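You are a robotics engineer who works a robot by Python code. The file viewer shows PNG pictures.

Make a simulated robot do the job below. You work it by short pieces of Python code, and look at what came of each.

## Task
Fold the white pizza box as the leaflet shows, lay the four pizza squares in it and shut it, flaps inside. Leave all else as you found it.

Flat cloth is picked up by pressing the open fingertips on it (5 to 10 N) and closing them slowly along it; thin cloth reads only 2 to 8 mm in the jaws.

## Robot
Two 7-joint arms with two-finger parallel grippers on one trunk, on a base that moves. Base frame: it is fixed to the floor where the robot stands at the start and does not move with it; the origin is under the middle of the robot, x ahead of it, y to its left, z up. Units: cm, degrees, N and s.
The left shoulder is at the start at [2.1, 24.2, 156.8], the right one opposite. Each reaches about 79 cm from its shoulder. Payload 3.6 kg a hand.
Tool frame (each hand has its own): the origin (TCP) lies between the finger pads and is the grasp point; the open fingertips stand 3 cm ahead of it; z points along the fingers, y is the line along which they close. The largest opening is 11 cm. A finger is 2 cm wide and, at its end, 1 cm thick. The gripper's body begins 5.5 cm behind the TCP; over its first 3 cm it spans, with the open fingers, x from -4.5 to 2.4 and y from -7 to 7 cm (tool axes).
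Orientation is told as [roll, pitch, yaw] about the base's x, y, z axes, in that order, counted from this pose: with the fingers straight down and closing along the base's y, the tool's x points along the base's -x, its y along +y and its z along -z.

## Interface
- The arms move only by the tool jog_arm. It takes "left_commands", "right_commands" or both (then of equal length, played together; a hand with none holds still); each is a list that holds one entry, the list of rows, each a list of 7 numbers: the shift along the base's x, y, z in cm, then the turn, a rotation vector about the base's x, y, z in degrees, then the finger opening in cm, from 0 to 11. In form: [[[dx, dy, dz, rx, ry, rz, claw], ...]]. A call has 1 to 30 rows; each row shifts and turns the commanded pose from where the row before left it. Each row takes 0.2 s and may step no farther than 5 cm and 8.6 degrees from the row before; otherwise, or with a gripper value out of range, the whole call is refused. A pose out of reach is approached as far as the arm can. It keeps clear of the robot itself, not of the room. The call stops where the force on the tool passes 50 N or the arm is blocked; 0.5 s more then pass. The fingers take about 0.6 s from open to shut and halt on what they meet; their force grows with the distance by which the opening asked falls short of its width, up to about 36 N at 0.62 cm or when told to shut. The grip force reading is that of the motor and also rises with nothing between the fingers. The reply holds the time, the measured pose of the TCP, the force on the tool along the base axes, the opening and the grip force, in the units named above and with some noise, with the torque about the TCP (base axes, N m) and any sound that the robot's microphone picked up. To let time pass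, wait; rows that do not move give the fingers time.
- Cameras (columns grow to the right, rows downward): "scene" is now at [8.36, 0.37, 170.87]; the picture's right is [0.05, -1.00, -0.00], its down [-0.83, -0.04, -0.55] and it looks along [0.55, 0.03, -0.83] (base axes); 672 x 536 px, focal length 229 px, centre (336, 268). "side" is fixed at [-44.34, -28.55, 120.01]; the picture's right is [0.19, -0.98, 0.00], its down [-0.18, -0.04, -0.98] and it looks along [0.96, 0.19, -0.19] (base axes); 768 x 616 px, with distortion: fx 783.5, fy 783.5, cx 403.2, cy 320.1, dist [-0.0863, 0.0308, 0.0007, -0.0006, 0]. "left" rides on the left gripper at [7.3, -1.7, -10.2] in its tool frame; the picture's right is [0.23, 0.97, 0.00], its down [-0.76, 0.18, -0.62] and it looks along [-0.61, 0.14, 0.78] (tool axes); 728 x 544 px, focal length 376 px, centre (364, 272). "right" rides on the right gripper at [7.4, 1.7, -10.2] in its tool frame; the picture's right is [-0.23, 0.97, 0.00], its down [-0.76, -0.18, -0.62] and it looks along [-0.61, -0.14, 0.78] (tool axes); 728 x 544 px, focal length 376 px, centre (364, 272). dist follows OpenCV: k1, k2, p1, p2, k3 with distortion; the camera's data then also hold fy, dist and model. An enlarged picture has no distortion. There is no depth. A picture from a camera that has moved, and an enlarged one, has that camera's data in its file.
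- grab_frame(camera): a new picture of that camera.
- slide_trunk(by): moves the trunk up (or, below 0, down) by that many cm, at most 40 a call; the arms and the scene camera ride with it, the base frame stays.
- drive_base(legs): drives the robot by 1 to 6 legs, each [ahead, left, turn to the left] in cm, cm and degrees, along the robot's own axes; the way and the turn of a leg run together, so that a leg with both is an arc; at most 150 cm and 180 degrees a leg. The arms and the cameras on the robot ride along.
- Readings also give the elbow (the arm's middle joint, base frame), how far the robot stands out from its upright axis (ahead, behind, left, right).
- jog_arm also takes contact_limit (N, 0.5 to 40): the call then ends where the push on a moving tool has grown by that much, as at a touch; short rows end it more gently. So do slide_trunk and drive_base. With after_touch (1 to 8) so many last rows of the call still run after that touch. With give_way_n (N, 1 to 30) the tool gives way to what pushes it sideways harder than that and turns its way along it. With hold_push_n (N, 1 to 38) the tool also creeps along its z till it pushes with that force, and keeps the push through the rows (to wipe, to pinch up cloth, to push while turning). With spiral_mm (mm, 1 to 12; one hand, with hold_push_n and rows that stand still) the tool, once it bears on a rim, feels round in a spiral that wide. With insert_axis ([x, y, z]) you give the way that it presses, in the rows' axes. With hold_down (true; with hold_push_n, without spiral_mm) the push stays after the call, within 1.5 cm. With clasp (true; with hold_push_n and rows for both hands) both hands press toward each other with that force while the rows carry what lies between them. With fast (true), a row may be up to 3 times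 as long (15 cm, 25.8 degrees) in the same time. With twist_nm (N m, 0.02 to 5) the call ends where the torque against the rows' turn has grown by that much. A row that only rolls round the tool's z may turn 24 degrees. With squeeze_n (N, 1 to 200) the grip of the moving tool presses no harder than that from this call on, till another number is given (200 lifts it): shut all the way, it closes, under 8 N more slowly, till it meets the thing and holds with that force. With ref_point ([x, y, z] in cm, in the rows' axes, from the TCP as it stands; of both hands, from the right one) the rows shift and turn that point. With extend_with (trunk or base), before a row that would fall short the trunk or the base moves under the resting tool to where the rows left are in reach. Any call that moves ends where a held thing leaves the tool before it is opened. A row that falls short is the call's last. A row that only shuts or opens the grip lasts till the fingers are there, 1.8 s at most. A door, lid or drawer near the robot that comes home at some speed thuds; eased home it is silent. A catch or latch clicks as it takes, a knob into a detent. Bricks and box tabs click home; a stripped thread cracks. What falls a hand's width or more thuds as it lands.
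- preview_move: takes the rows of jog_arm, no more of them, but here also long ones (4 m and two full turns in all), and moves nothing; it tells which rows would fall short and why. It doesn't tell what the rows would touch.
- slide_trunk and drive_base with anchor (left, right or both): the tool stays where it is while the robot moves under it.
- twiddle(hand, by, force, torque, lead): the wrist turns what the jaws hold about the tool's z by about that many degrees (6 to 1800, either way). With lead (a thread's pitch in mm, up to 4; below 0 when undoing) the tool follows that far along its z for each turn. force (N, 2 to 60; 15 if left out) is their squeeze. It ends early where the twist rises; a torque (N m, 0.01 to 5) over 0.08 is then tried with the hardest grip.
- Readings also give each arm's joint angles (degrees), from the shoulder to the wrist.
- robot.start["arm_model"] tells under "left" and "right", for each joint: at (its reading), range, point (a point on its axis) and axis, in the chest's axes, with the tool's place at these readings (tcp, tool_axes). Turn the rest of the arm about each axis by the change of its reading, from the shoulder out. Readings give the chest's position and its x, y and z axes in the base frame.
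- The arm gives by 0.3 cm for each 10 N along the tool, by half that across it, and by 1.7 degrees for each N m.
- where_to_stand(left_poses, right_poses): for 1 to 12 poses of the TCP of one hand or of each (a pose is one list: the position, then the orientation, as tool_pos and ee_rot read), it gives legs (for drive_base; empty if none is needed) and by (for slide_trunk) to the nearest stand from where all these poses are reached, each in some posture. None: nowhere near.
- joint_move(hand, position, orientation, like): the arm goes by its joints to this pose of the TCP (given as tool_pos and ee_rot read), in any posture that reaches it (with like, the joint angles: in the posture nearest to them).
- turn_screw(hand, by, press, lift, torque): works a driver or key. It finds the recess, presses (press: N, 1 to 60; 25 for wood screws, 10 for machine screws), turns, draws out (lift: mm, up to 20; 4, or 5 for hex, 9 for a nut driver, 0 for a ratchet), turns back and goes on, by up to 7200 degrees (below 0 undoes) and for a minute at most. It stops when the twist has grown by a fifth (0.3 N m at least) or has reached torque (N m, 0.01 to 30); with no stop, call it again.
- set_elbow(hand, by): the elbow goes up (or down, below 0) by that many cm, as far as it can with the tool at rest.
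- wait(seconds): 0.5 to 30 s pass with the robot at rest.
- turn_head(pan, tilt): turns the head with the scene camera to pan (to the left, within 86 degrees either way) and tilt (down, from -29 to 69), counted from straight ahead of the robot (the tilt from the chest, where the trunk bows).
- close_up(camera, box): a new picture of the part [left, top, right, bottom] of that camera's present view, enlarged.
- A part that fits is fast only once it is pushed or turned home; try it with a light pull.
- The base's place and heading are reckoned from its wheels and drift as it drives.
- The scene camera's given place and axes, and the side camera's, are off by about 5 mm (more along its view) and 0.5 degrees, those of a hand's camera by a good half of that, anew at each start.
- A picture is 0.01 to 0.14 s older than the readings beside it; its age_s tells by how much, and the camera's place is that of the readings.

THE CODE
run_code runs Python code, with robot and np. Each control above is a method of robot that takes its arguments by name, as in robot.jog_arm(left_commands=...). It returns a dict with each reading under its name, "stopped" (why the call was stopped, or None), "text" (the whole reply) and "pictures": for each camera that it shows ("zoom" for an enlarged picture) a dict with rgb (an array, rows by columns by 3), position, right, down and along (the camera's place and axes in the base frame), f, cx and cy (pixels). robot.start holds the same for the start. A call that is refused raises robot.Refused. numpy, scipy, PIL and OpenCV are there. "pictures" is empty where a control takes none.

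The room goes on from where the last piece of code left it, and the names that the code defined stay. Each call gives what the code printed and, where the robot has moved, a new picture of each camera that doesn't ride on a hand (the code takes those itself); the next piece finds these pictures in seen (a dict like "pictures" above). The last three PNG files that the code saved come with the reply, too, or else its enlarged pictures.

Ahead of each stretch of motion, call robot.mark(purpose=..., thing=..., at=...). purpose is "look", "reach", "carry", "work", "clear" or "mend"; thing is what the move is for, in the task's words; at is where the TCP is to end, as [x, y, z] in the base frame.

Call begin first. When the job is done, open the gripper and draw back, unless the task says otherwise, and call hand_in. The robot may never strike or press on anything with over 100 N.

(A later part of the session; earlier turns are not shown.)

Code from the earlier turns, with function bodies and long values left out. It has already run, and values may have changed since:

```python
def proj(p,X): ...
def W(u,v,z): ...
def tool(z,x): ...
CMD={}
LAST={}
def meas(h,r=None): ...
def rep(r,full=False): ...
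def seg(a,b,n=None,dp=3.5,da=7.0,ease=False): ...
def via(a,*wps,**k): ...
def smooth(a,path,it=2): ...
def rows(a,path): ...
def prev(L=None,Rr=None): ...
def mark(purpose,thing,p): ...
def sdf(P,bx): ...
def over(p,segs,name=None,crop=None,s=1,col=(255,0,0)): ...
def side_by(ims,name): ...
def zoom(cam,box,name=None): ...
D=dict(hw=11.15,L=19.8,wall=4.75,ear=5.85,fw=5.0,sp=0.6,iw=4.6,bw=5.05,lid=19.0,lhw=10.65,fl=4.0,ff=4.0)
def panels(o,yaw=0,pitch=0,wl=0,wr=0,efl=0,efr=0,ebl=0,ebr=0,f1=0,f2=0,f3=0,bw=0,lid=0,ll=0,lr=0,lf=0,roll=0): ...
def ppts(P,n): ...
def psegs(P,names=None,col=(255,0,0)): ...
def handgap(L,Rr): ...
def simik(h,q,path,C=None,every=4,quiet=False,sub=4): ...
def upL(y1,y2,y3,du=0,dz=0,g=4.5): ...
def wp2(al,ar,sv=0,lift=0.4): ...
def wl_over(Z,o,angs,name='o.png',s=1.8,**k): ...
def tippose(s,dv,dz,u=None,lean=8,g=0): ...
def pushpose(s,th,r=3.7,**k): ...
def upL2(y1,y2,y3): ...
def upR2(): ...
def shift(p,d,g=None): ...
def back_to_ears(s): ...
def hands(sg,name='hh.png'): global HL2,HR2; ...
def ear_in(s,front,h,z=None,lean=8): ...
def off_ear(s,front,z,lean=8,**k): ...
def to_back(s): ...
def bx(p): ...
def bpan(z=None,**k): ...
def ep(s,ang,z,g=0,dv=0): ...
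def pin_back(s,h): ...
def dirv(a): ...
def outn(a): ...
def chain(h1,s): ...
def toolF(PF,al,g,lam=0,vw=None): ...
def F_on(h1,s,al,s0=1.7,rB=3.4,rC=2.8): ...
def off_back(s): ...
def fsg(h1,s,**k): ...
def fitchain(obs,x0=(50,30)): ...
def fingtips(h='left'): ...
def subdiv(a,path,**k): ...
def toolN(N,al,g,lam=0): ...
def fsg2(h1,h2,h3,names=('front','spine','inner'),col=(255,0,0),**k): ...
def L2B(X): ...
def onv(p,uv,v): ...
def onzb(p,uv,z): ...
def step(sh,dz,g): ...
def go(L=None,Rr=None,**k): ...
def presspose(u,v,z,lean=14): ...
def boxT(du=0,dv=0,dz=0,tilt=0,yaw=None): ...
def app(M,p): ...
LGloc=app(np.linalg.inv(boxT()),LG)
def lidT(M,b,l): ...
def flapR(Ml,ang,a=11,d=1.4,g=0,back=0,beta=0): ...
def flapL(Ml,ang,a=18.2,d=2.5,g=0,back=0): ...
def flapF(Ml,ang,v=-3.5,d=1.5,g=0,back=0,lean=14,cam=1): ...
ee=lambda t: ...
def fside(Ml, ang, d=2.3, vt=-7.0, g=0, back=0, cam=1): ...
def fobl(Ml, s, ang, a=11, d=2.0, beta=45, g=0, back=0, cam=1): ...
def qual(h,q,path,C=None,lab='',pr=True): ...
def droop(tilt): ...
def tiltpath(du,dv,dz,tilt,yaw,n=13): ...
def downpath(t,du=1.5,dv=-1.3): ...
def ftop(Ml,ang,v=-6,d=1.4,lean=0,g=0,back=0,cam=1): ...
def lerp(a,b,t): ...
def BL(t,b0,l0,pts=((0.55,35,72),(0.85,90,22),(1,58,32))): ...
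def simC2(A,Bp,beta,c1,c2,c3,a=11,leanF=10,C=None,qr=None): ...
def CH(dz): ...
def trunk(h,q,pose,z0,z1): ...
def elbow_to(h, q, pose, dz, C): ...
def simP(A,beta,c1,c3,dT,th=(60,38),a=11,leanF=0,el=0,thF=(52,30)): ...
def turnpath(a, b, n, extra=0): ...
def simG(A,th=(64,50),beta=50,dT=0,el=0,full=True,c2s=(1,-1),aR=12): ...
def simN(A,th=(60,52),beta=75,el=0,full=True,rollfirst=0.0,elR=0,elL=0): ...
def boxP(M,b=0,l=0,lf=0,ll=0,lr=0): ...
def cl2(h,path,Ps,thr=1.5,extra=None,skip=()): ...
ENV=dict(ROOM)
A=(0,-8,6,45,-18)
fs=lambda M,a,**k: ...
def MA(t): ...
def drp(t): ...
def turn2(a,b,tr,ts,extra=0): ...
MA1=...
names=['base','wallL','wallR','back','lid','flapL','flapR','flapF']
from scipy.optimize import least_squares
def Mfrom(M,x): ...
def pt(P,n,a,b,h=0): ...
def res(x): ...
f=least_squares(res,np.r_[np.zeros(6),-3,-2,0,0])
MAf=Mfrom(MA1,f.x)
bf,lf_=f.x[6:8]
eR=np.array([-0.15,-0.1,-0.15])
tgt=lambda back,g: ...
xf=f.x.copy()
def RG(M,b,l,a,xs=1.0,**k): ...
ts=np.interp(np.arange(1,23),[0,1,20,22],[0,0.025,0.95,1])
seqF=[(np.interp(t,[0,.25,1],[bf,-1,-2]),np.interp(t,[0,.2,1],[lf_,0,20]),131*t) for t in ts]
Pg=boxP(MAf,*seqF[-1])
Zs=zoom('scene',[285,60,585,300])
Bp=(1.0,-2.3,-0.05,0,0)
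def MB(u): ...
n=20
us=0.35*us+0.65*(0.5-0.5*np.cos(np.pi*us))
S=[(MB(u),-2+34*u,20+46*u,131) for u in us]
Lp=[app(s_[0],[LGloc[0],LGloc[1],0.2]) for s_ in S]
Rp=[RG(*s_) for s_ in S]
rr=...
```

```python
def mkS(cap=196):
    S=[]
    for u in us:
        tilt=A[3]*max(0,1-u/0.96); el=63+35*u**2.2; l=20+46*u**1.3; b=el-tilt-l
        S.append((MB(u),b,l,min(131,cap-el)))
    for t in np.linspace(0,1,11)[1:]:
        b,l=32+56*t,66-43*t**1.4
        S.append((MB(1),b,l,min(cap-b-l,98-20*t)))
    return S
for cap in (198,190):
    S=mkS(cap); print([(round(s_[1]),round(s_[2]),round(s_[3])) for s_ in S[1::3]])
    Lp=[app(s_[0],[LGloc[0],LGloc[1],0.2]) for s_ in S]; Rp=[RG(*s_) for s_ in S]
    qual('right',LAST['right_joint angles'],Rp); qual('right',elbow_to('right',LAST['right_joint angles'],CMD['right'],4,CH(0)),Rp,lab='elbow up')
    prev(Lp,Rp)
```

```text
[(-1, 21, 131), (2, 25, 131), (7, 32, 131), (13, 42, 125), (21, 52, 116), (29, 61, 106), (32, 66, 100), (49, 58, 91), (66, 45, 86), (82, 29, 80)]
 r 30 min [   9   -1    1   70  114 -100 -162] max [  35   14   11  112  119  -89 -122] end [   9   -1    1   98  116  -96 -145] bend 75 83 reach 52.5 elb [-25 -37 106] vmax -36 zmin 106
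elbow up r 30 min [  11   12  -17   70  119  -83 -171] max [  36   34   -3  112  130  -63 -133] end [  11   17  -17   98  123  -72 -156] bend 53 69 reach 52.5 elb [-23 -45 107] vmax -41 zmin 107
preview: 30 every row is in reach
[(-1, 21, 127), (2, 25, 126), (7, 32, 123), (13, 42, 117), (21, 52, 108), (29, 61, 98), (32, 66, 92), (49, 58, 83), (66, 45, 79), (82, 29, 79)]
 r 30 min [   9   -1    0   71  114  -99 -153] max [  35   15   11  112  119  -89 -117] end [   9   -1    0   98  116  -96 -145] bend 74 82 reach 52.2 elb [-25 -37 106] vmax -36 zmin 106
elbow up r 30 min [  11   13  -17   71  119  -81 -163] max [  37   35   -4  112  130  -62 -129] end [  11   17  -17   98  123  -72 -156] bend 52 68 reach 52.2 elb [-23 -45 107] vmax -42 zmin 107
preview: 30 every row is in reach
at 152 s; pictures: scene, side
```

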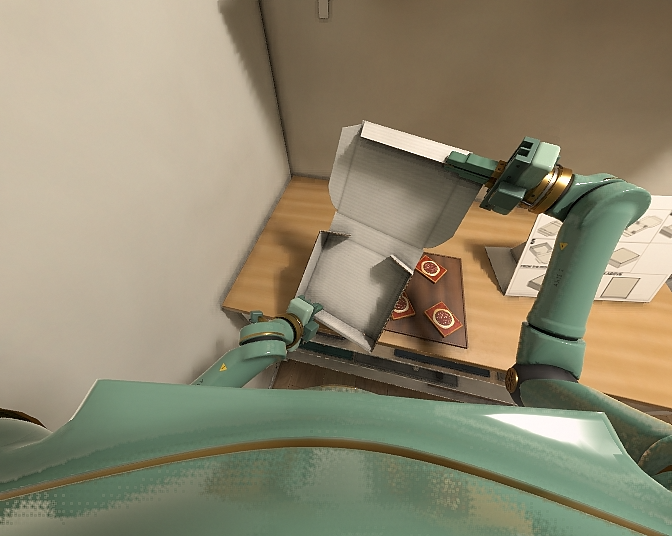

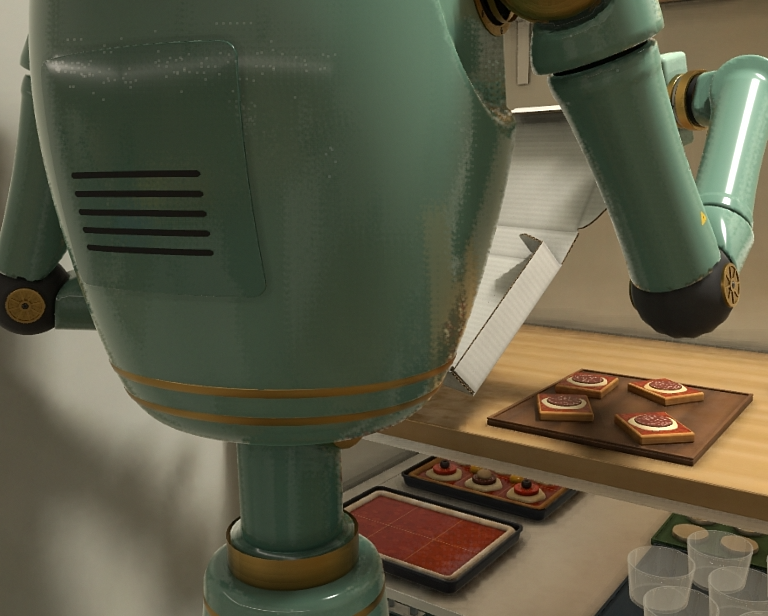

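```python
mark('work','pizza box lid: hold the front flap fold',CMD['right'][0])
r=robot.wait(seconds=2.5); rep(r)
S=mkS(196)
Lp=[app(s_[0],[LGloc[0],LGloc[1],0.2]) for s_ in S]; Rp=[RG(*s_) for s_ in S]
mark('work','pizza box: set the tray down and raise the lid',Rp[-1][0])
r=go(Lp,Rp)
MT=Mfrom(MB(1),xf); Pg=boxP(MT,*S[-1][1:]); hands(psegs(Pg,names))
Zs=zoom('scene',[220,140,480,347]); over(Zs,psegs(Pg,names),'a.png',s=1.4)
```

```text
t 154.2 stopped: None
L p [-8.54 -2.48 96.43] err [ 0.11  0.07 -0.13] 0.8 z [ 0.68 -0.23 -0.7 ] x [0.32 0.95 0.  ] F [-1.24  0.31 -3.2 ] M [0.26 0.12 0.07] g 0.86 36.4
   q [ -9.  22. -40. 123.  13. -67. -52.] elbow [-45.4  18.1 107.1]
R p [ 10.7  -26.13 128.06] err [-0.11 -0.15 -0.03] 0.5 z [0.32 0.95 0.01] x [ 0.92 -0.31  0.25] F [ 1.74 -0.19  2.5 ] M [ 0.29 -0.04 -0.29] g 0.17 36.3
   q [  22.   14.   12.  114.  114.  -89. -121.] elbow [-17.5 -44.4 109.4]
t 160.6 stopped: None
L p [-7.28  2.55 91.78] err [-0.07 -0.17  0.35] 2.8 z [ 0.07 -0.02 -1.  ] x [ 0.02  1.   -0.02] F [-5.73 -2.87  7.1 ] M [-0.36 -1.89 -0.59] g 1.27 35.6
   q [   3.   -2.  -19.  104.   44. -127.  -38.] elbow [-36.8   7.6 105.7]
R p [  3.   -13.56 110.41] err [-0.04 -0.18 -0.15] 1.6 z [ 0.03  1.   -0.02] x [ 0.99 -0.03  0.16] F [ 6.21  2.54 -6.8 ] M [-0.28  0.21 -0.6 ] g 0.17 35.9
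   q [   8.   -1.    1.   99.  114.  -96. -145.] elbow [-25.9 -37.2 106. ]
  | left joints allow a turn about the tool's z of: [170.0, 0.0]
  | right joints allow a turn about the tool's z of: [360.0, -30.0]
at 161 s; pictures: scene, side, hh.png, a.png
```

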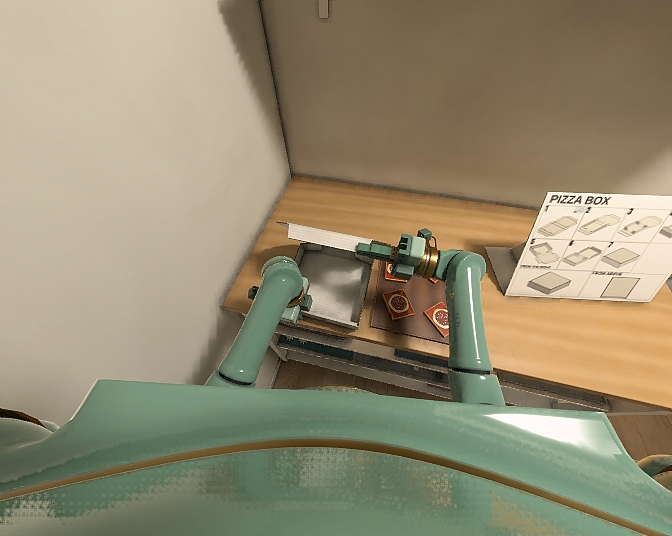

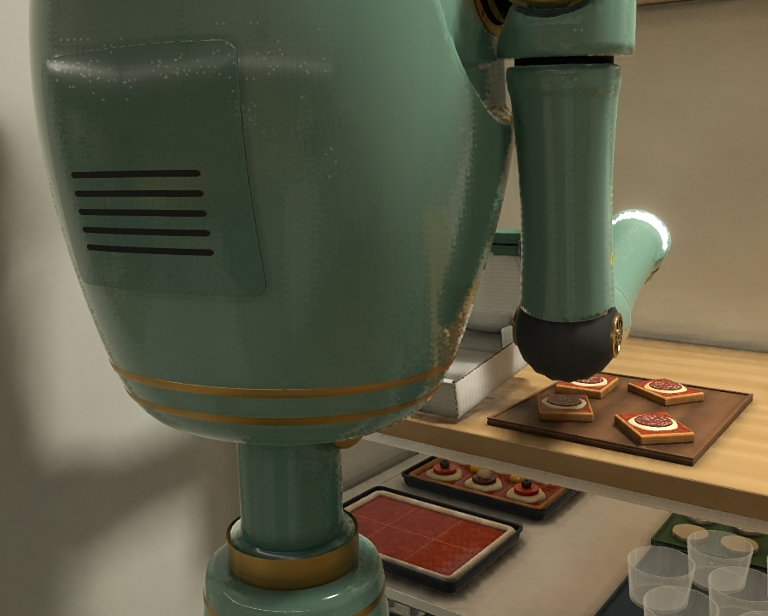

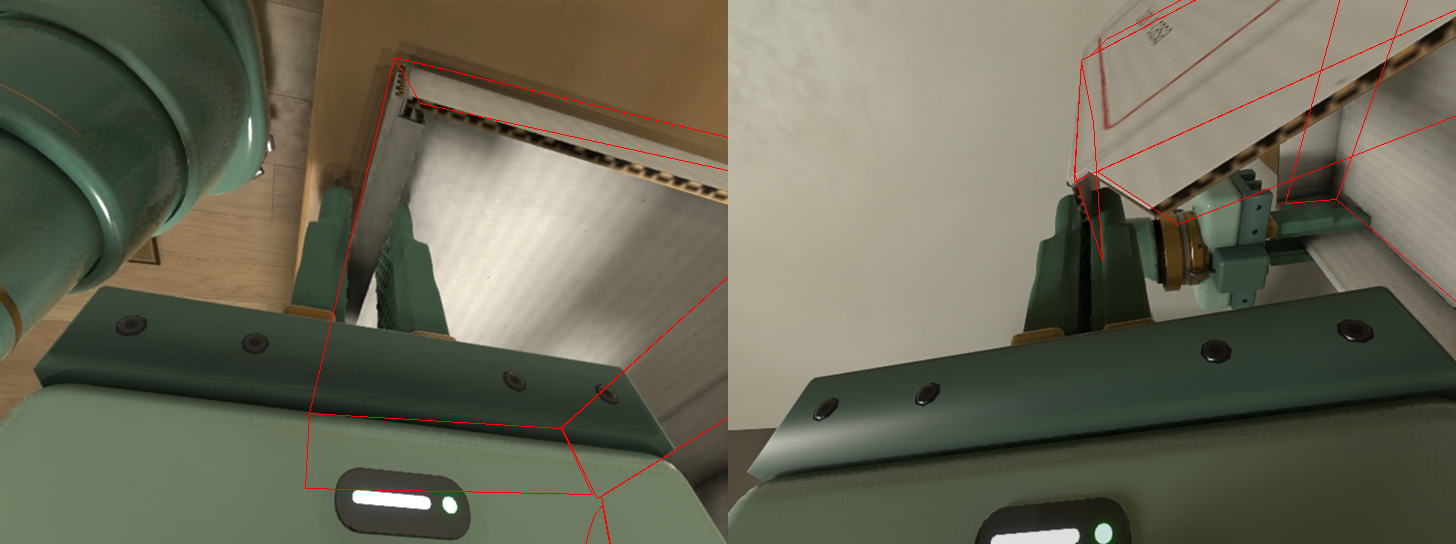

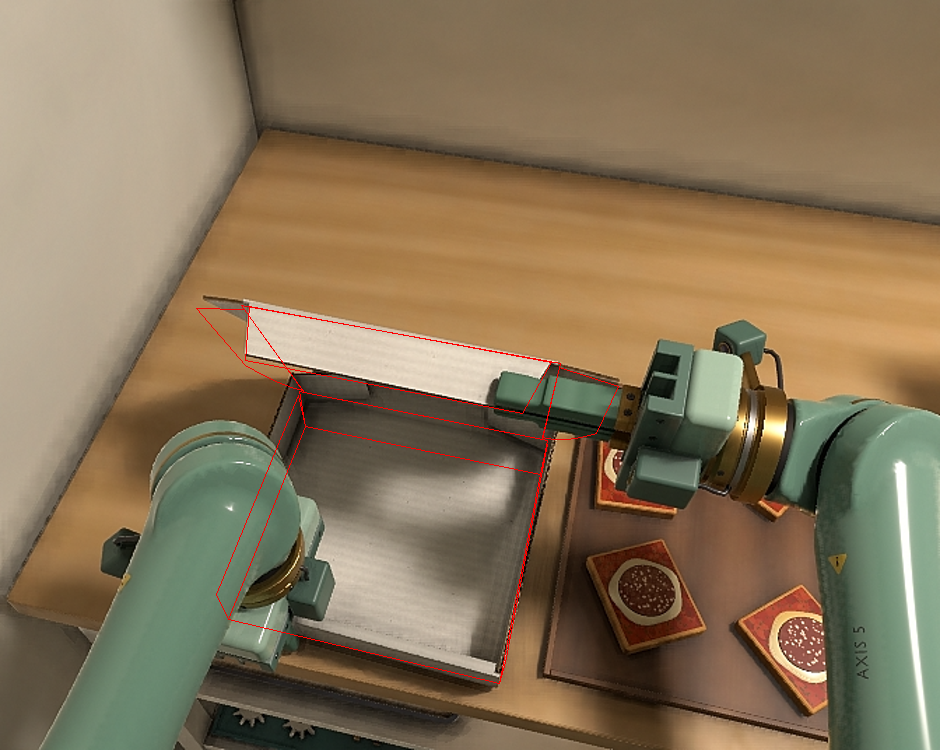

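```python
Zs=zoom('scene',[290,230,390,310]); over(Zs,[],'a.png',s=1.4)
Zd=zoom('side',[405,290,555,430]); over(Zd,psegs(Pg,['wallR','back','lid','earBR']),'b.png',s=1.2)
Zl=zoom('left',[480,200,728,544]); Zr=zoom('right',[420,0,728,330]); side_by([over(Zl,[]),over(Zr,[])],'c.png')
print(r['text'])
```

```text
time: 160.6
left_tool_pos: [58.1, -1.86, 91.78]
left_ee_rot: [4.1, -1.1, -116.2]
left_contact_force: [-6.4, -0.2, 7.1]
left_moment: [-1.12, -1.56, -0.59]
left_grip_width: 1.27
left_grip_force: 35.6
left_joint angles: [2.7, -2.5, -19.2, 104.3, 43.6, -127.1, -37.6]
left_elbow: [33.41, 15.08, 105.71]
right_tool_pos: [60.67, -20.8, 110.41]
right_ee_rot: [-89.1, 9.3, 153.6]
right_contact_force: [6.7, -0.3, -6.8]
right_moment: [-0.16, 0.31, -0.6]
right_grip_width: 0.17
right_grip_force: 35.9
right_joint angles: [7.7, -1.2, 1.1, 99.4, 114.0, -95.8, -144.9]
right_elbow: [24.51, -30.17, 106.05]
left joints allow a turn about the tool's z of: [170.0, 0.0]
right joints allow a turn about the tool's z of: [360.0, -30.0]
trunk travel left (down, up): [-48.2, 28.1]
robot x, y, heading: [21.42, -4.62, -14.4]
stands out: [49.4, 32.3, 29.7, 29.6]
chest position: [22.81, -5.16, 136.71]
chest axes: [[0.9674, -0.251, -0.0341], [0.2512, 0.9679, 0.0001], [0.033, -0.0087, 0.9994]]
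head pan, tilt: [3.1, 56.6]
at 161 s; pictures: a.png, b.png, c.png
```

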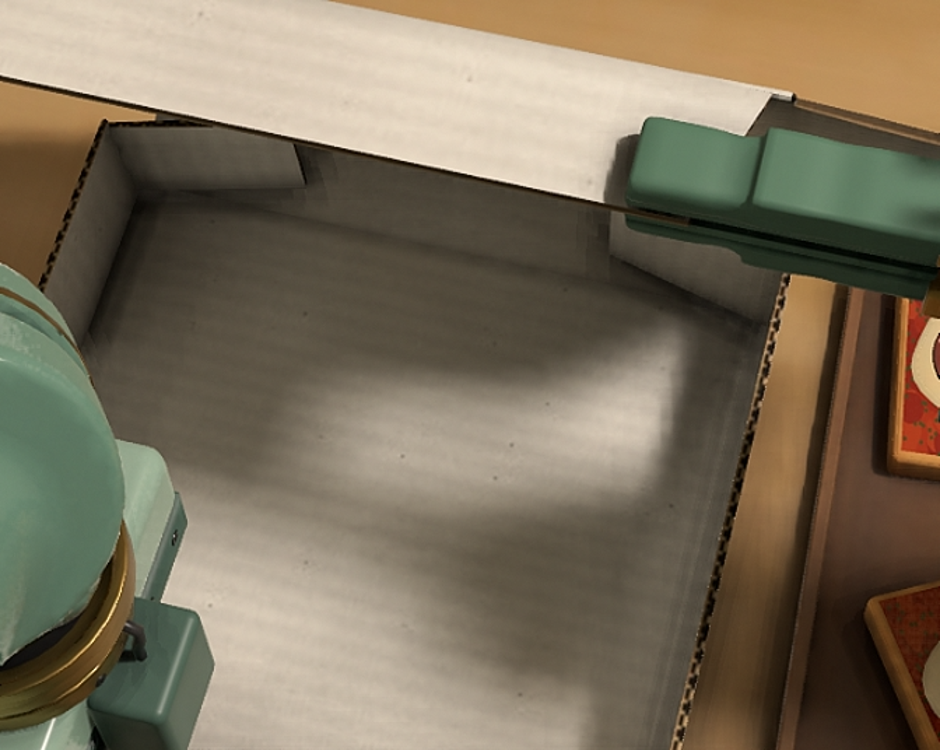

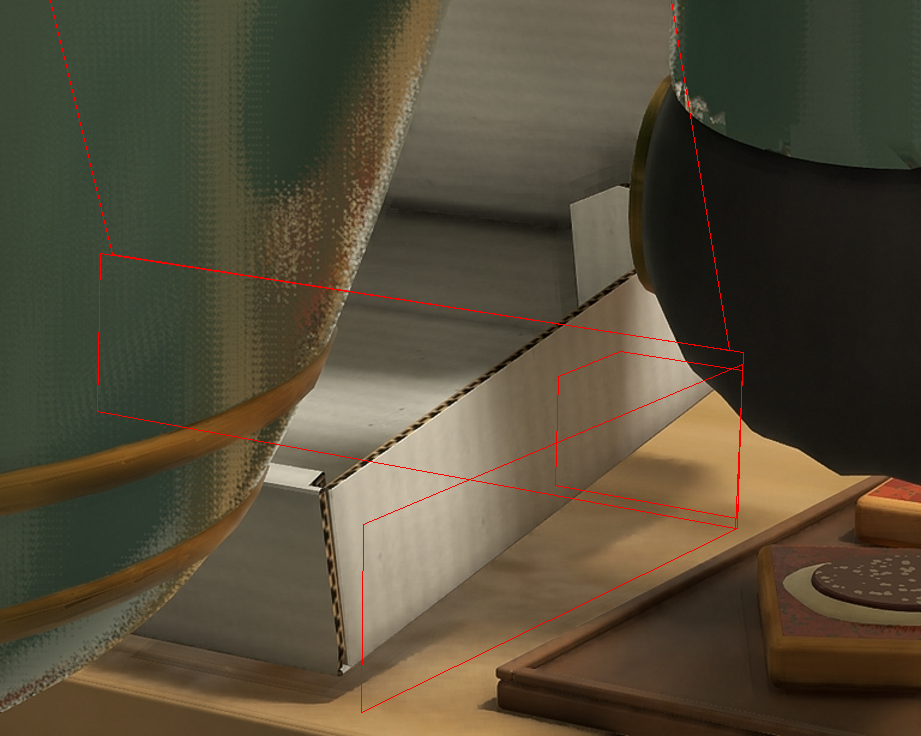

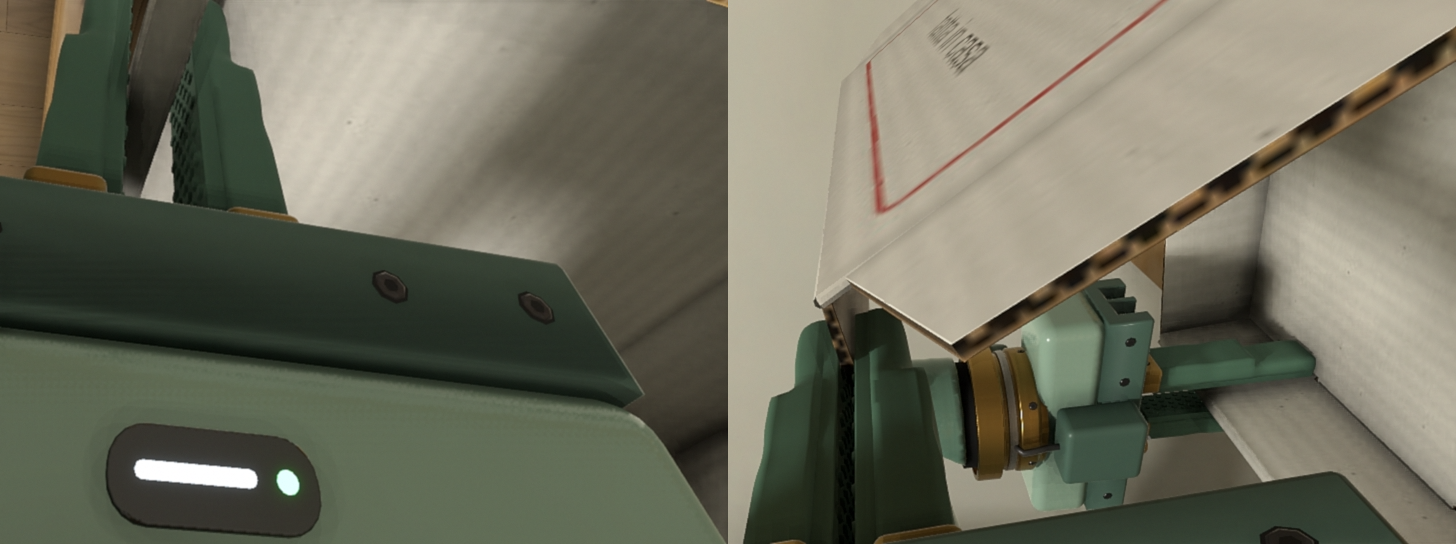

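```python
def boxQ(M,b=0,l=0,lf=0,ll=0,lr=0,el=78,er=78,wl=90,wr=90):
    P=panels([0,0,0],wl=wl,wr=wr,efl=90,efr=90,ebl=el,ebr=er,f1=90,f2=90,f3=90,bw=b,lid=l,ll=ll,lr=lr,lf=lf)
    return {n:(M@m,p) for n,(m,p) in P.items()}
Zb=zoom('scene',[220,140,480,347])
S1=lambda x,y:np.array([x,y])/1.4; S2=lambda x,y:np.array([x,y])/1.2
pts_=[(Zs,'wallL',19.8,4.75,S1(106,122)),(Zs,'earBL',5.85,.3,S1(304,187)),(Zs,'earBL',5.85,3.55,S1(297,143)),(Zs,'earBR',5.85,-.3,S1(611,256)),(Zs,'base',19.8,11.0,S1(135,192)),(Zs,'base',19.8,-11.0,S1(762,325)),(Zs,'lid',19,-10.65,S1(793,96)),
 (Zb,'wallR',0,-4.75,S1(503,677)),(Zb,'lid',19,10.65,S1(243,300)),(Zb,'flapL',16.8,4,S1(204,297)),(Zb,'flapF',4,9,S1(246,355)),
 (Zd,'wallR',0,-4.75,S2(329,489)),(Zd,'wallR',0,0,S2(343,672)),(Zd,'earBR',5.85,-3.55,S2(570,204)),(Zd,'earBR',3.85,-4.58,S2(618,184)),(Zr,'flapR',16.8,-4,np.array([963-728,352])),(Zr,'lid',19,-10.65,np.array([820-728,301]))]
lns=[(Zd,'lid',(0,0),(0,-10),S2(480,216)),(Zd,'lid',(0,0),(0,-10),S2(400,207)),(Zd,'base',(19.8,0),(19.8,-10),S2(450,322)),(Zd,'wallR',(0,-4.75),(19,-4.75),S2(630,275)),(Zd,'wallR',(0,0),(19,0),S2(710,393)),(Zs,'wallR',(0,-4.75),(19,-4.75),S1(787,280)),(Zs,'wallR',(0,-4.75),(19,-4.75),S1(679,745)),(Zs,'wallL',(0,4.75),(19,4.75),S1(42,290)),(Zr,'flapR',(5,-4),(16,-4),np.array([1454-728,45]))]
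def mod(x): return boxQ(Mfrom(MB(1),x),x[6],x[7],x[8],0,0,x[9],x[10],x[11],x[12])
def res(x):
    P=mod(x); o=[]
    def pj(cam,X): return proj(cam,W(*X))-(x[13:15] if cam is Zd else 0)
    for cam,n,a,b,px in pts_: o+=list((pj(cam,pt(P,n,a,b))-px)/(2 if cam is Zb else 4))
    for cam,n,a,b,px in lns:
        A_,B_=pj(cam,pt(P,n,*a)),pj(cam,pt(P,n,*b)); d=(B_-A_)/np.linalg.norm(B_-A_); o.append((d[0]*(px-A_)[1]-d[1]*(px-A_)[0])/4)
    return np.r_[o,x[:3]/0.4,(x[13:15]-[22,18])/15]
f2=least_squares(res,np.r_[0,0,0,0,-12,0,20,90,70,78,78,90,90,22,18.]); print(f2.x.round(1)); print(f2.fun.round(1))
P=mod(f2.x); nm2=names+['earBL','earBR']
over(Zs,psegs(P,nm2),'a.png',s=1.4); Zd2=dict(Zd); Zd2['cx']=Zd['cx']-f2.x[13]; Zd2['cy']=Zd['cy']-f2.x[14]; over(Zd2,psegs(P,nm2),'b.png',s=1.2)
```

```text
[ -0.3   0.3   0.6  -1.2 -11.2  -2.1  15.8  96.6  64.3  76.7  79.7  91.6  88.1   4.7   5.3]
[ 0.3  0.2 -0.5  0.1 -1.  -0.2 -0.2  0.   0.3 -0.2  1.3  0.2 -0.  -0.2 -0.4 -0.9  0.4  0.5 -0.3  0.3  0.  -0.  -0.5  0.9  0.1 -0.4 -0.1  0.2  0.6
  0.2 -0.4 -0.4  0.3 -0.3  0.3  0.6 -0.2 -0.3  1.  -0.  -0.5 -0.7  0.4 -0.7  0.8  1.6 -1.2 -0.8]
at 161 s; pictures: a.png, b.png
```

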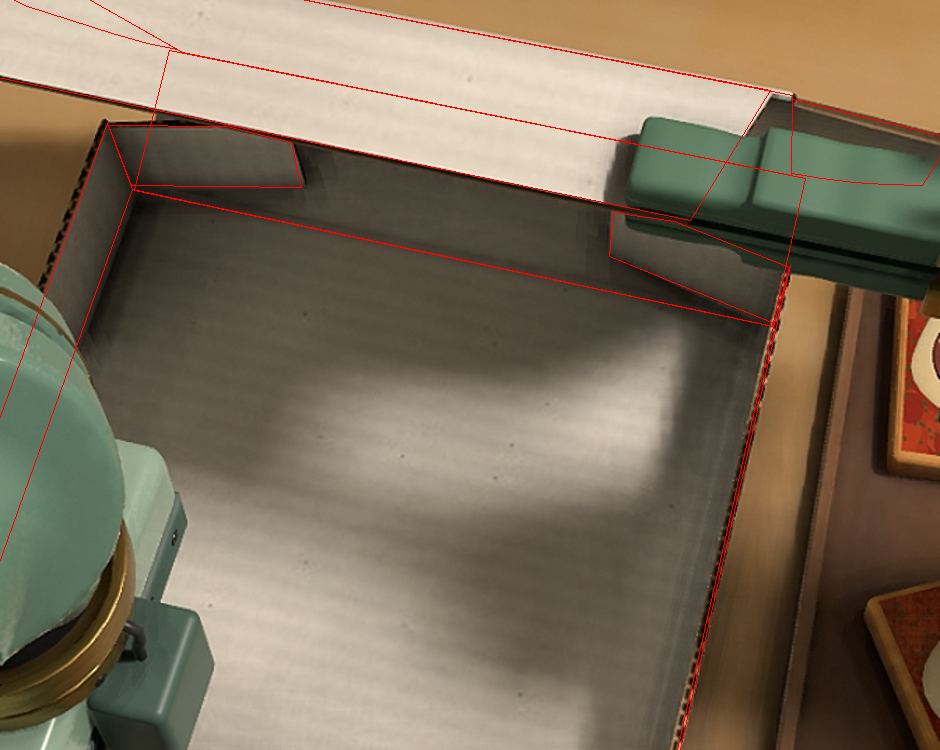

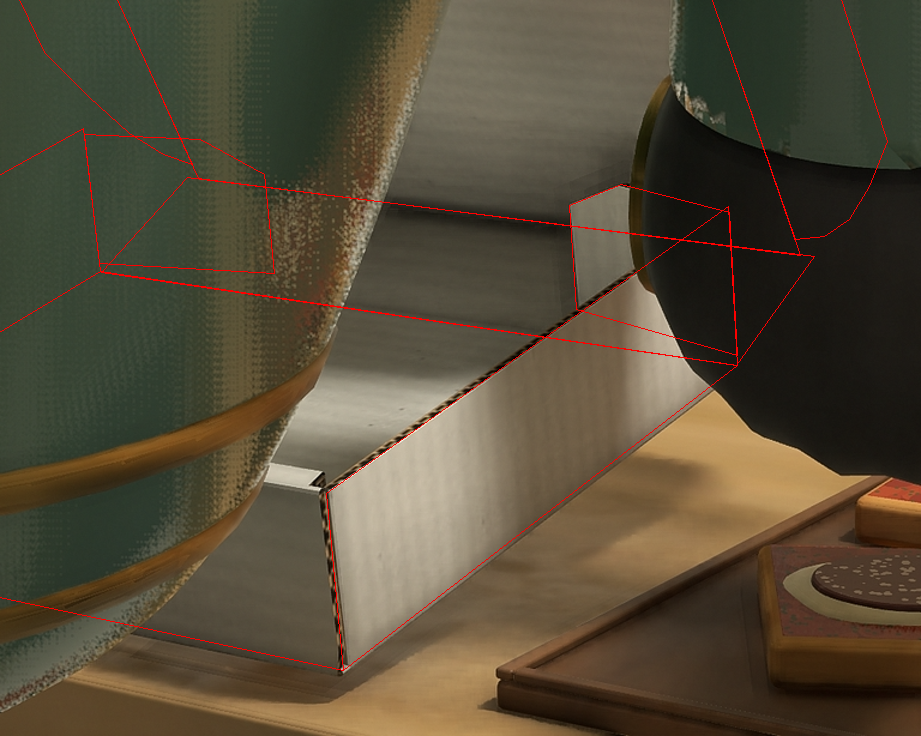

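```python
def hookL(M,uf,zf,p,g=11,v=0):
    z=np.array([np.sin(np.radians(p)),0,-np.cos(np.radians(p))]); x=np.array([-np.cos(np.radians(p)),0,-np.sin(np.radians(p))])
    return app(M,[np.array([D['L']+uf,v,zf])-x-3*z,tool(z,x),g])
def Mtilt(t): return boxT(Bp[0],Bp[1],Bp[2],t,0)
print(RG(Mtilt(11),16,97,65)[0],CMD['right'][0],meas('right')[0])
st=[(np.interp(t,[0,.45,1],[9,0,0]),np.interp(t,[0,.45,1],[16,13,1.5]),np.interp(t,[0,.45,1],[121,106,85]),np.interp(t,[0,1],[68,104])) for t in np.linspace(0,1,11)[1:]]
Rp=smooth(CMD['right'],[RG(Mtilt(a),b,e-a-b,ff) for a,b,e,ff in st],1)
M0=Mtilt(0); g0=CMD['left']
pre=hookL(M0,-1.3,6.3,30)
Lp=[g0]*10+[[g0[0],g0[1],1.8],[g0[0],g0[1],3.0]]
Ltr=smooth(Lp[-1],via(Lp[-1],(g0[0]+[0,0,6.5],None,None,3),(g0[0]+[3,-1.5,9],None,None,4),(pre[0],None,None,11)),1)
Rs=[g0[1]]*3+[x[1] for x in seg(g0,pre,n=15)]
Lp+=[[p[0],R,np.interp(i,[2,15],[3,11])] for i,(p,R) in enumerate(zip(Ltr,Rs))]
Rp2=Rp+[Rp[-1]]*(len(Lp)-len(Rp))
Pq=boxQ(M0,1.5,83.5,104)
cl2('left',Lp[14:],[Pq]*30,2,ENV); handgap(Lp,Rp2)
for h,pp in (('left',Lp),('right',Rp2)):
    rr=np.array(rows(CMD[h],pp)); print(np.linalg.norm(rr[:,3:6],axis=1).max(),np.linalg.norm(rr[:,:3],axis=1).max())
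    ql=qual(h,LAST[h+'_joint angles'],pp)
    if h=='left':
        hk=via(pre,hookL(M0,2.2,5,30),hookL(M0,2.2,2.5,28),hookL(M0,-1.8,0.15,12)); ql=qual('left',ql,hk,lab='hook'); cl2('left',hk,[Pq]*30,1.5,ENV)
        ql=qual('left',ql,[hookL(M0,-1.8,.15,p) for p in range(12,41,4)],lab='pitch')
prev(Lp,Rp2)
```

```text
[  3.19 -13.41 109.62] [  3.04 -13.38 110.56] [  3.   -13.56 110.41]
left near {('f+', 'spine'): (1.87, 0), ('f+', 'inner'): (1.89, 0), ('f-', 'front'): (1.75, 0), ('f-', 'spine'): (1.72, 0)}
hand gap (5.98, 29, 'body', 'f+')
6.250966914853328 2.1666666666666714
 l 30 min [   4  -23  -18   83    5 -151  -36] max [ 18  -4  -8 113  48 -87  27] end [ 18 -23 -10  83   5 -87  27] bend 73 113 reach 48.8 elb [-28  -1 110] vmax 7 zmin 106
hook l 6 min [ 22 -23  -9  56   5 -92  28] max [ 32 -20  -2  77   8 -77  32] end [ 32 -23  -2  56   8 -92  32] bend 65 76 reach 55.8 elb [-21   0 113] vmax 1 zmin 111
left near {('f+', 'earBL'): (-0.14, 4), ('f-', 'earBR'): (-0.14, 4), ('f+', 'lid'): (1.22, 2), ('f-', 'lid'): (1.22, 2), ('f+', 'base'): (-0.0, 5), ('f+', 'back'): (0.38, 5), ('f+', 'table'): (0.3, 5), ('f-', 'base'): (-0.0, 5), ('f-', 'back'): (0.38, 5), ('f-', 'table'): (0.3, 5)}
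pitch l 8 min [ 12 -23 -17  56  -2 -92  27] max [ 32 -15  -2  78   8 -61  32] end [ 12 -15 -17  78  -2 -61  28] bend 52 76 reach 55.8 elb [-31   2 108] vmax 2 zmin 108
0.27128366643083296 2.4358671858402294
 r 30 min [  12   -1    2   50  117 -101 -164] max [  36    0    5   91  119  -97 -149] end [  36    0    5   50  119 -101 -164] bend 81 83 reach 56.8 elb [-12 -36 113] vmax -36 zmin 106
preview: 30 every row is in reach
at 161 s; pictures: scene, side
```

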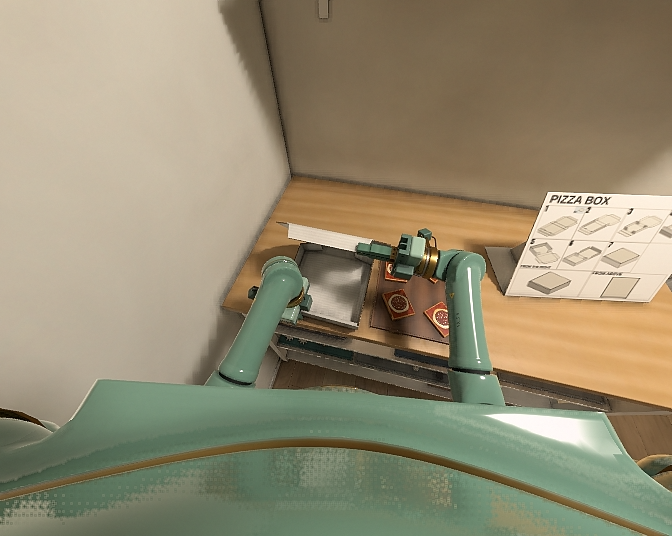

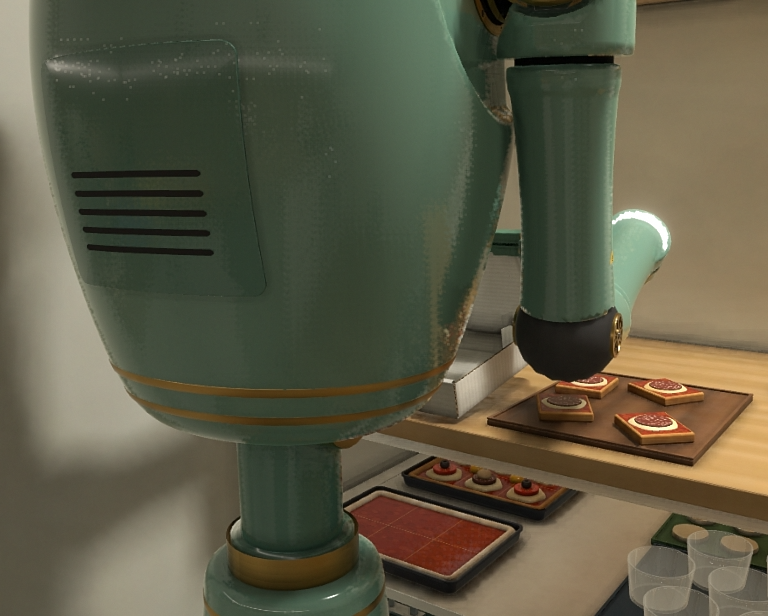

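```python
st=[(np.interp(t,[0,.45,1],[11,0,0]),np.interp(t,[0,.45,1],[16,13,1.5]),np.interp(t,[0,.45,1],[122,106,85]),np.interp(t,[0,1],[67,99])) for t in np.linspace(0,1,11)[1:]]
Rp=smooth(CMD['right'],[RG(Mtilt(a),b,e-a-b,ff) for a,b,e,ff in st],1); Rp+=[Rp[-1]]*2
mark('mend','pizza box: ease the back wall off the rear ears',Rp[-1][0])
r=go(None,Rp)
Pq=boxQ(Mfrom(M0,xf),1.5,83.5,99); hands(psegs(Pq,nm2))
Zs=zoom('scene',[270,195,430,345]); over(Zs,psegs(Pq,nm2),'a.png',s=1.5)
Zd=zoom('side',[405,290,555,430]); Zd['cx']-=4.7; Zd['cy']-=5.3; over(Zd,psegs(Pq,['wallR','back','lid','earBR']),'b.png',s=1.0)
```

```text
t 163.2 stopped: None
L p [-7.16  2.87 91.54] err [0.04 0.15 0.11] 1.4 z [ 0. -0. -1.] x [ 0.01  1.   -0.  ] F [ 0.61 -0.6   2.1 ] M [ 0.18  0.2  -0.19] g 0.9 36.2
   q [   4.   -5.  -17.  101.   44. -132.  -36.] elbow [-35.8   6.5 106.1]
R p [ 16.12 -13.51 107.16] err [-0.24 -0.04 -0.01] 0.5 z [ 0.  1. -0.] x [ 1.   -0.    0.08] F [0.18 0.08 2.5 ] M [-0.04 -0.01  0.27] g 0.17 35.9
   q [  35.    1.    4.   52.  120. -100. -158.] elbow [-12.1 -36.  112.6]
  | right joints allow a turn about the tool's z of: [350.0, -10.0]
at 163 s; pictures: scene, side, hh.png, a.png, b.png
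```

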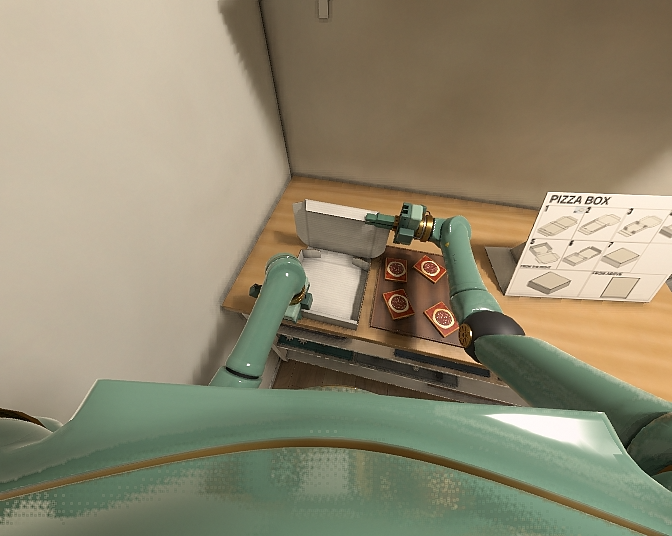

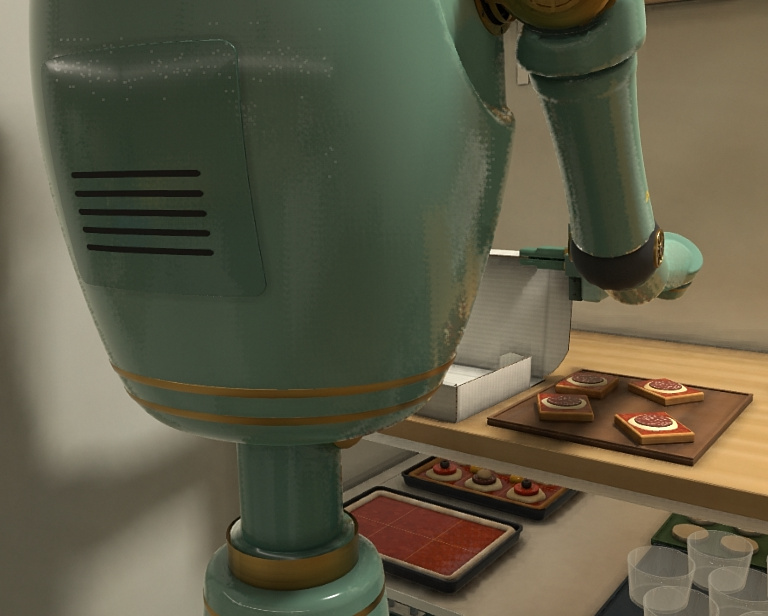

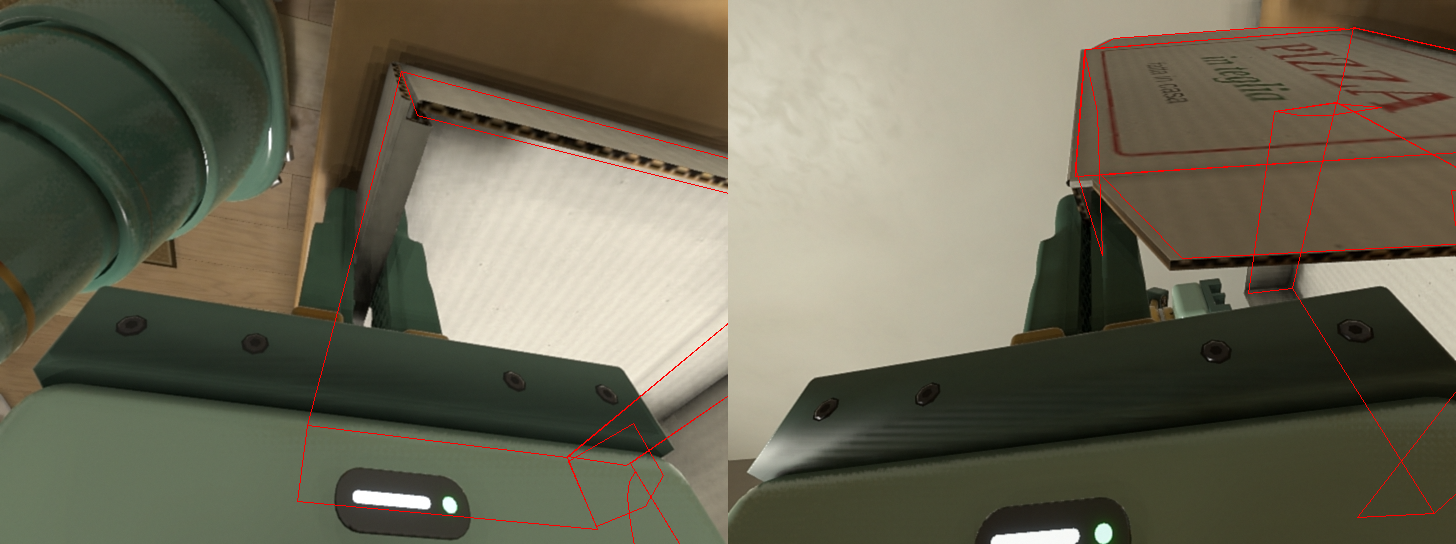

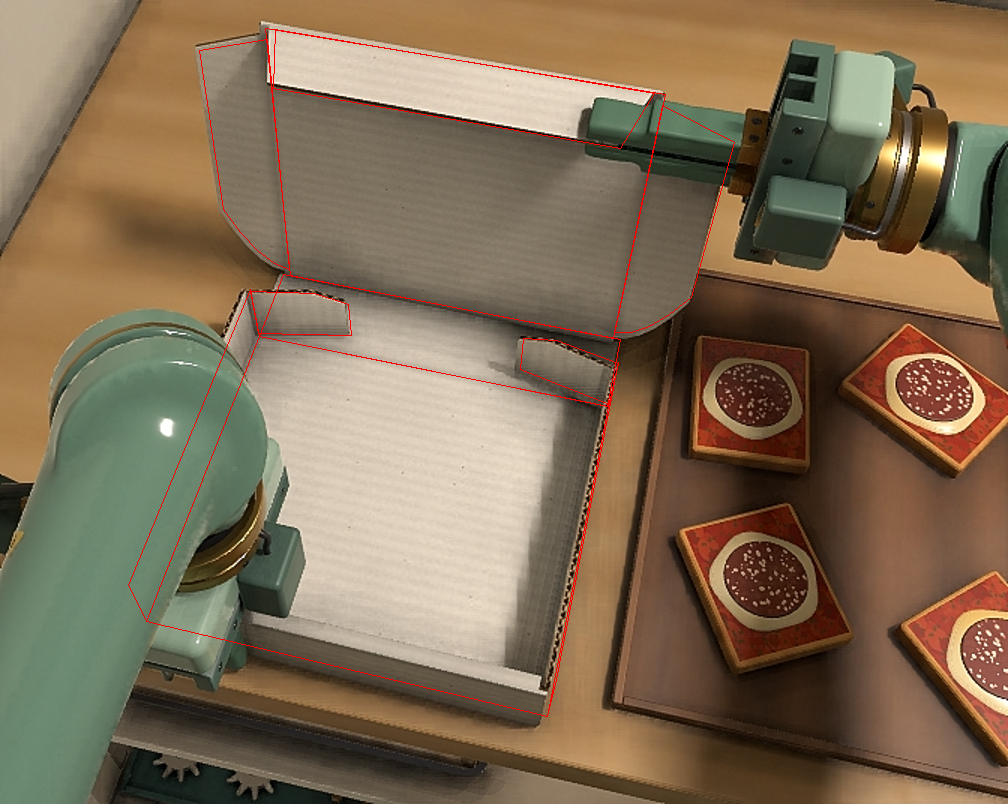

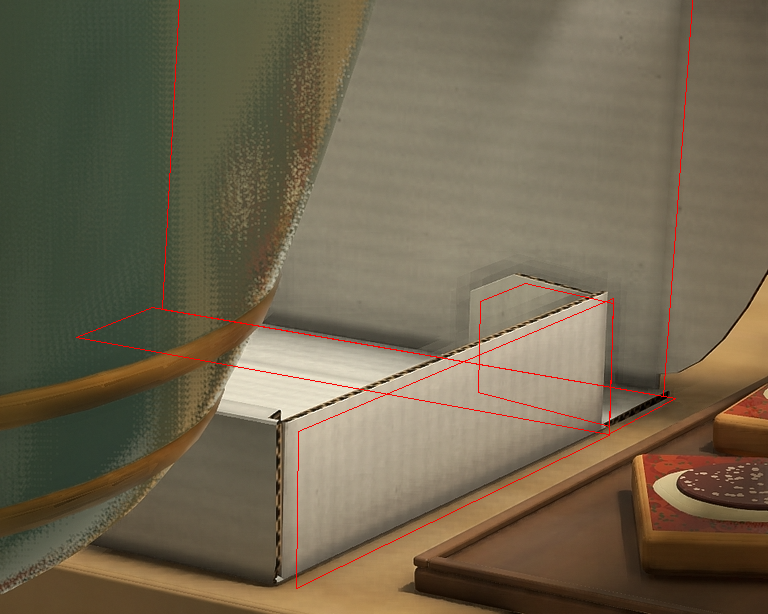

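```python
g0=CMD['left']; M0=boxT(0.95,-2.1,0,0,0)
pre=hookL(M0,-0.3,6.0,30)
Lp=[[g0[0],g0[1],1.8],[g0[0]+[0,0,0.3],g0[1],3.0]]
Ltr=smooth(Lp[-1],via(Lp[-1],(g0[0]+[0,0,6],None,None,3),(g0[0]+[3.5,-1.5,8],None,None,3),(pre[0],None,None,9)),1)
Rs=[g0[1]]*2+[x[1] for x in seg(g0,pre,n=13)]
Lp+=[[p[0],R,np.interp(i,[2,13],[3,11])] for i,(p,R) in enumerate(zip(Ltr,Rs))]
cl2('left',Lp[2:],[boxQ(M0,1.5,83.5,99)]*30,1.2,ENV); handgap(Lp,[CMD['right']]*len(Lp))
mark('mend','pizza box: rear ears',Lp[-1][0])
r=go(Lp,None)
Pq=boxQ(M0,0.5,84.5,99,el=77,er=79); hands(psegs(Pq,nm2))
Zs=zoom('scene',[270,195,430,345]); over(Zs,psegs(Pq,nm2),'a.png',s=1.5)
Zl=zoom('left',[64,0,664,300]); over(Zl,psegs(Pq,nm2),'b.png',s=1.7)
```

```text
left near {('f+', 'spine'): (1.05, 0), ('f+', 'inner'): (0.9, 0), ('f-', 'earFL'): (1.12, 1), ('f-', 'front'): (1.12, 1), ('f-', 'spine'): (1.14, 2)}
hand gap (5.48, 16, 'body', 'f+')
t 166.3 stopped: stopped in row 4 (left hand): the arm was blocked; the commanded pose is now the measured one
L p [-7.35  2.4  91.94] err [-18.87   5.5   -5.26] 93.8 z [ 0.02 -0.01 -1.  ] x [ 0.01  1.   -0.01] F [-0.78 -0.47  0.3 ] M [0.03 0.   0.  ] g 2.96 0.1
   q [  21.   22.  -49.  103.   69. -120.   -9.] elbow [-30.7  20.4 109.5]
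R p [ 16.35 -13.47 107.21] err [-0.01  0.    0.04] 0.7 z [0.02 1.   0.  ] x [ 1.   -0.02  0.08] F [ 0.58 -0.06  1.9 ] M [-0.03  0.03 -0.04] g 0.17 36.0
   q [  35.    1.    4.   52.  120.  -99. -159.] elbow [-12.4 -35.8 112.2]
  | left joints allow a turn about the tool's z of: [170.0, -140.0]
  | the left forearm leant on something, up to 35 N
  | stops so far: 1
  | stopped in row 4 (left hand): the arm was blocked; the commanded pose is now the measured one
at 166 s; pictures: scene, side, hh.png, a.png, b.png
```

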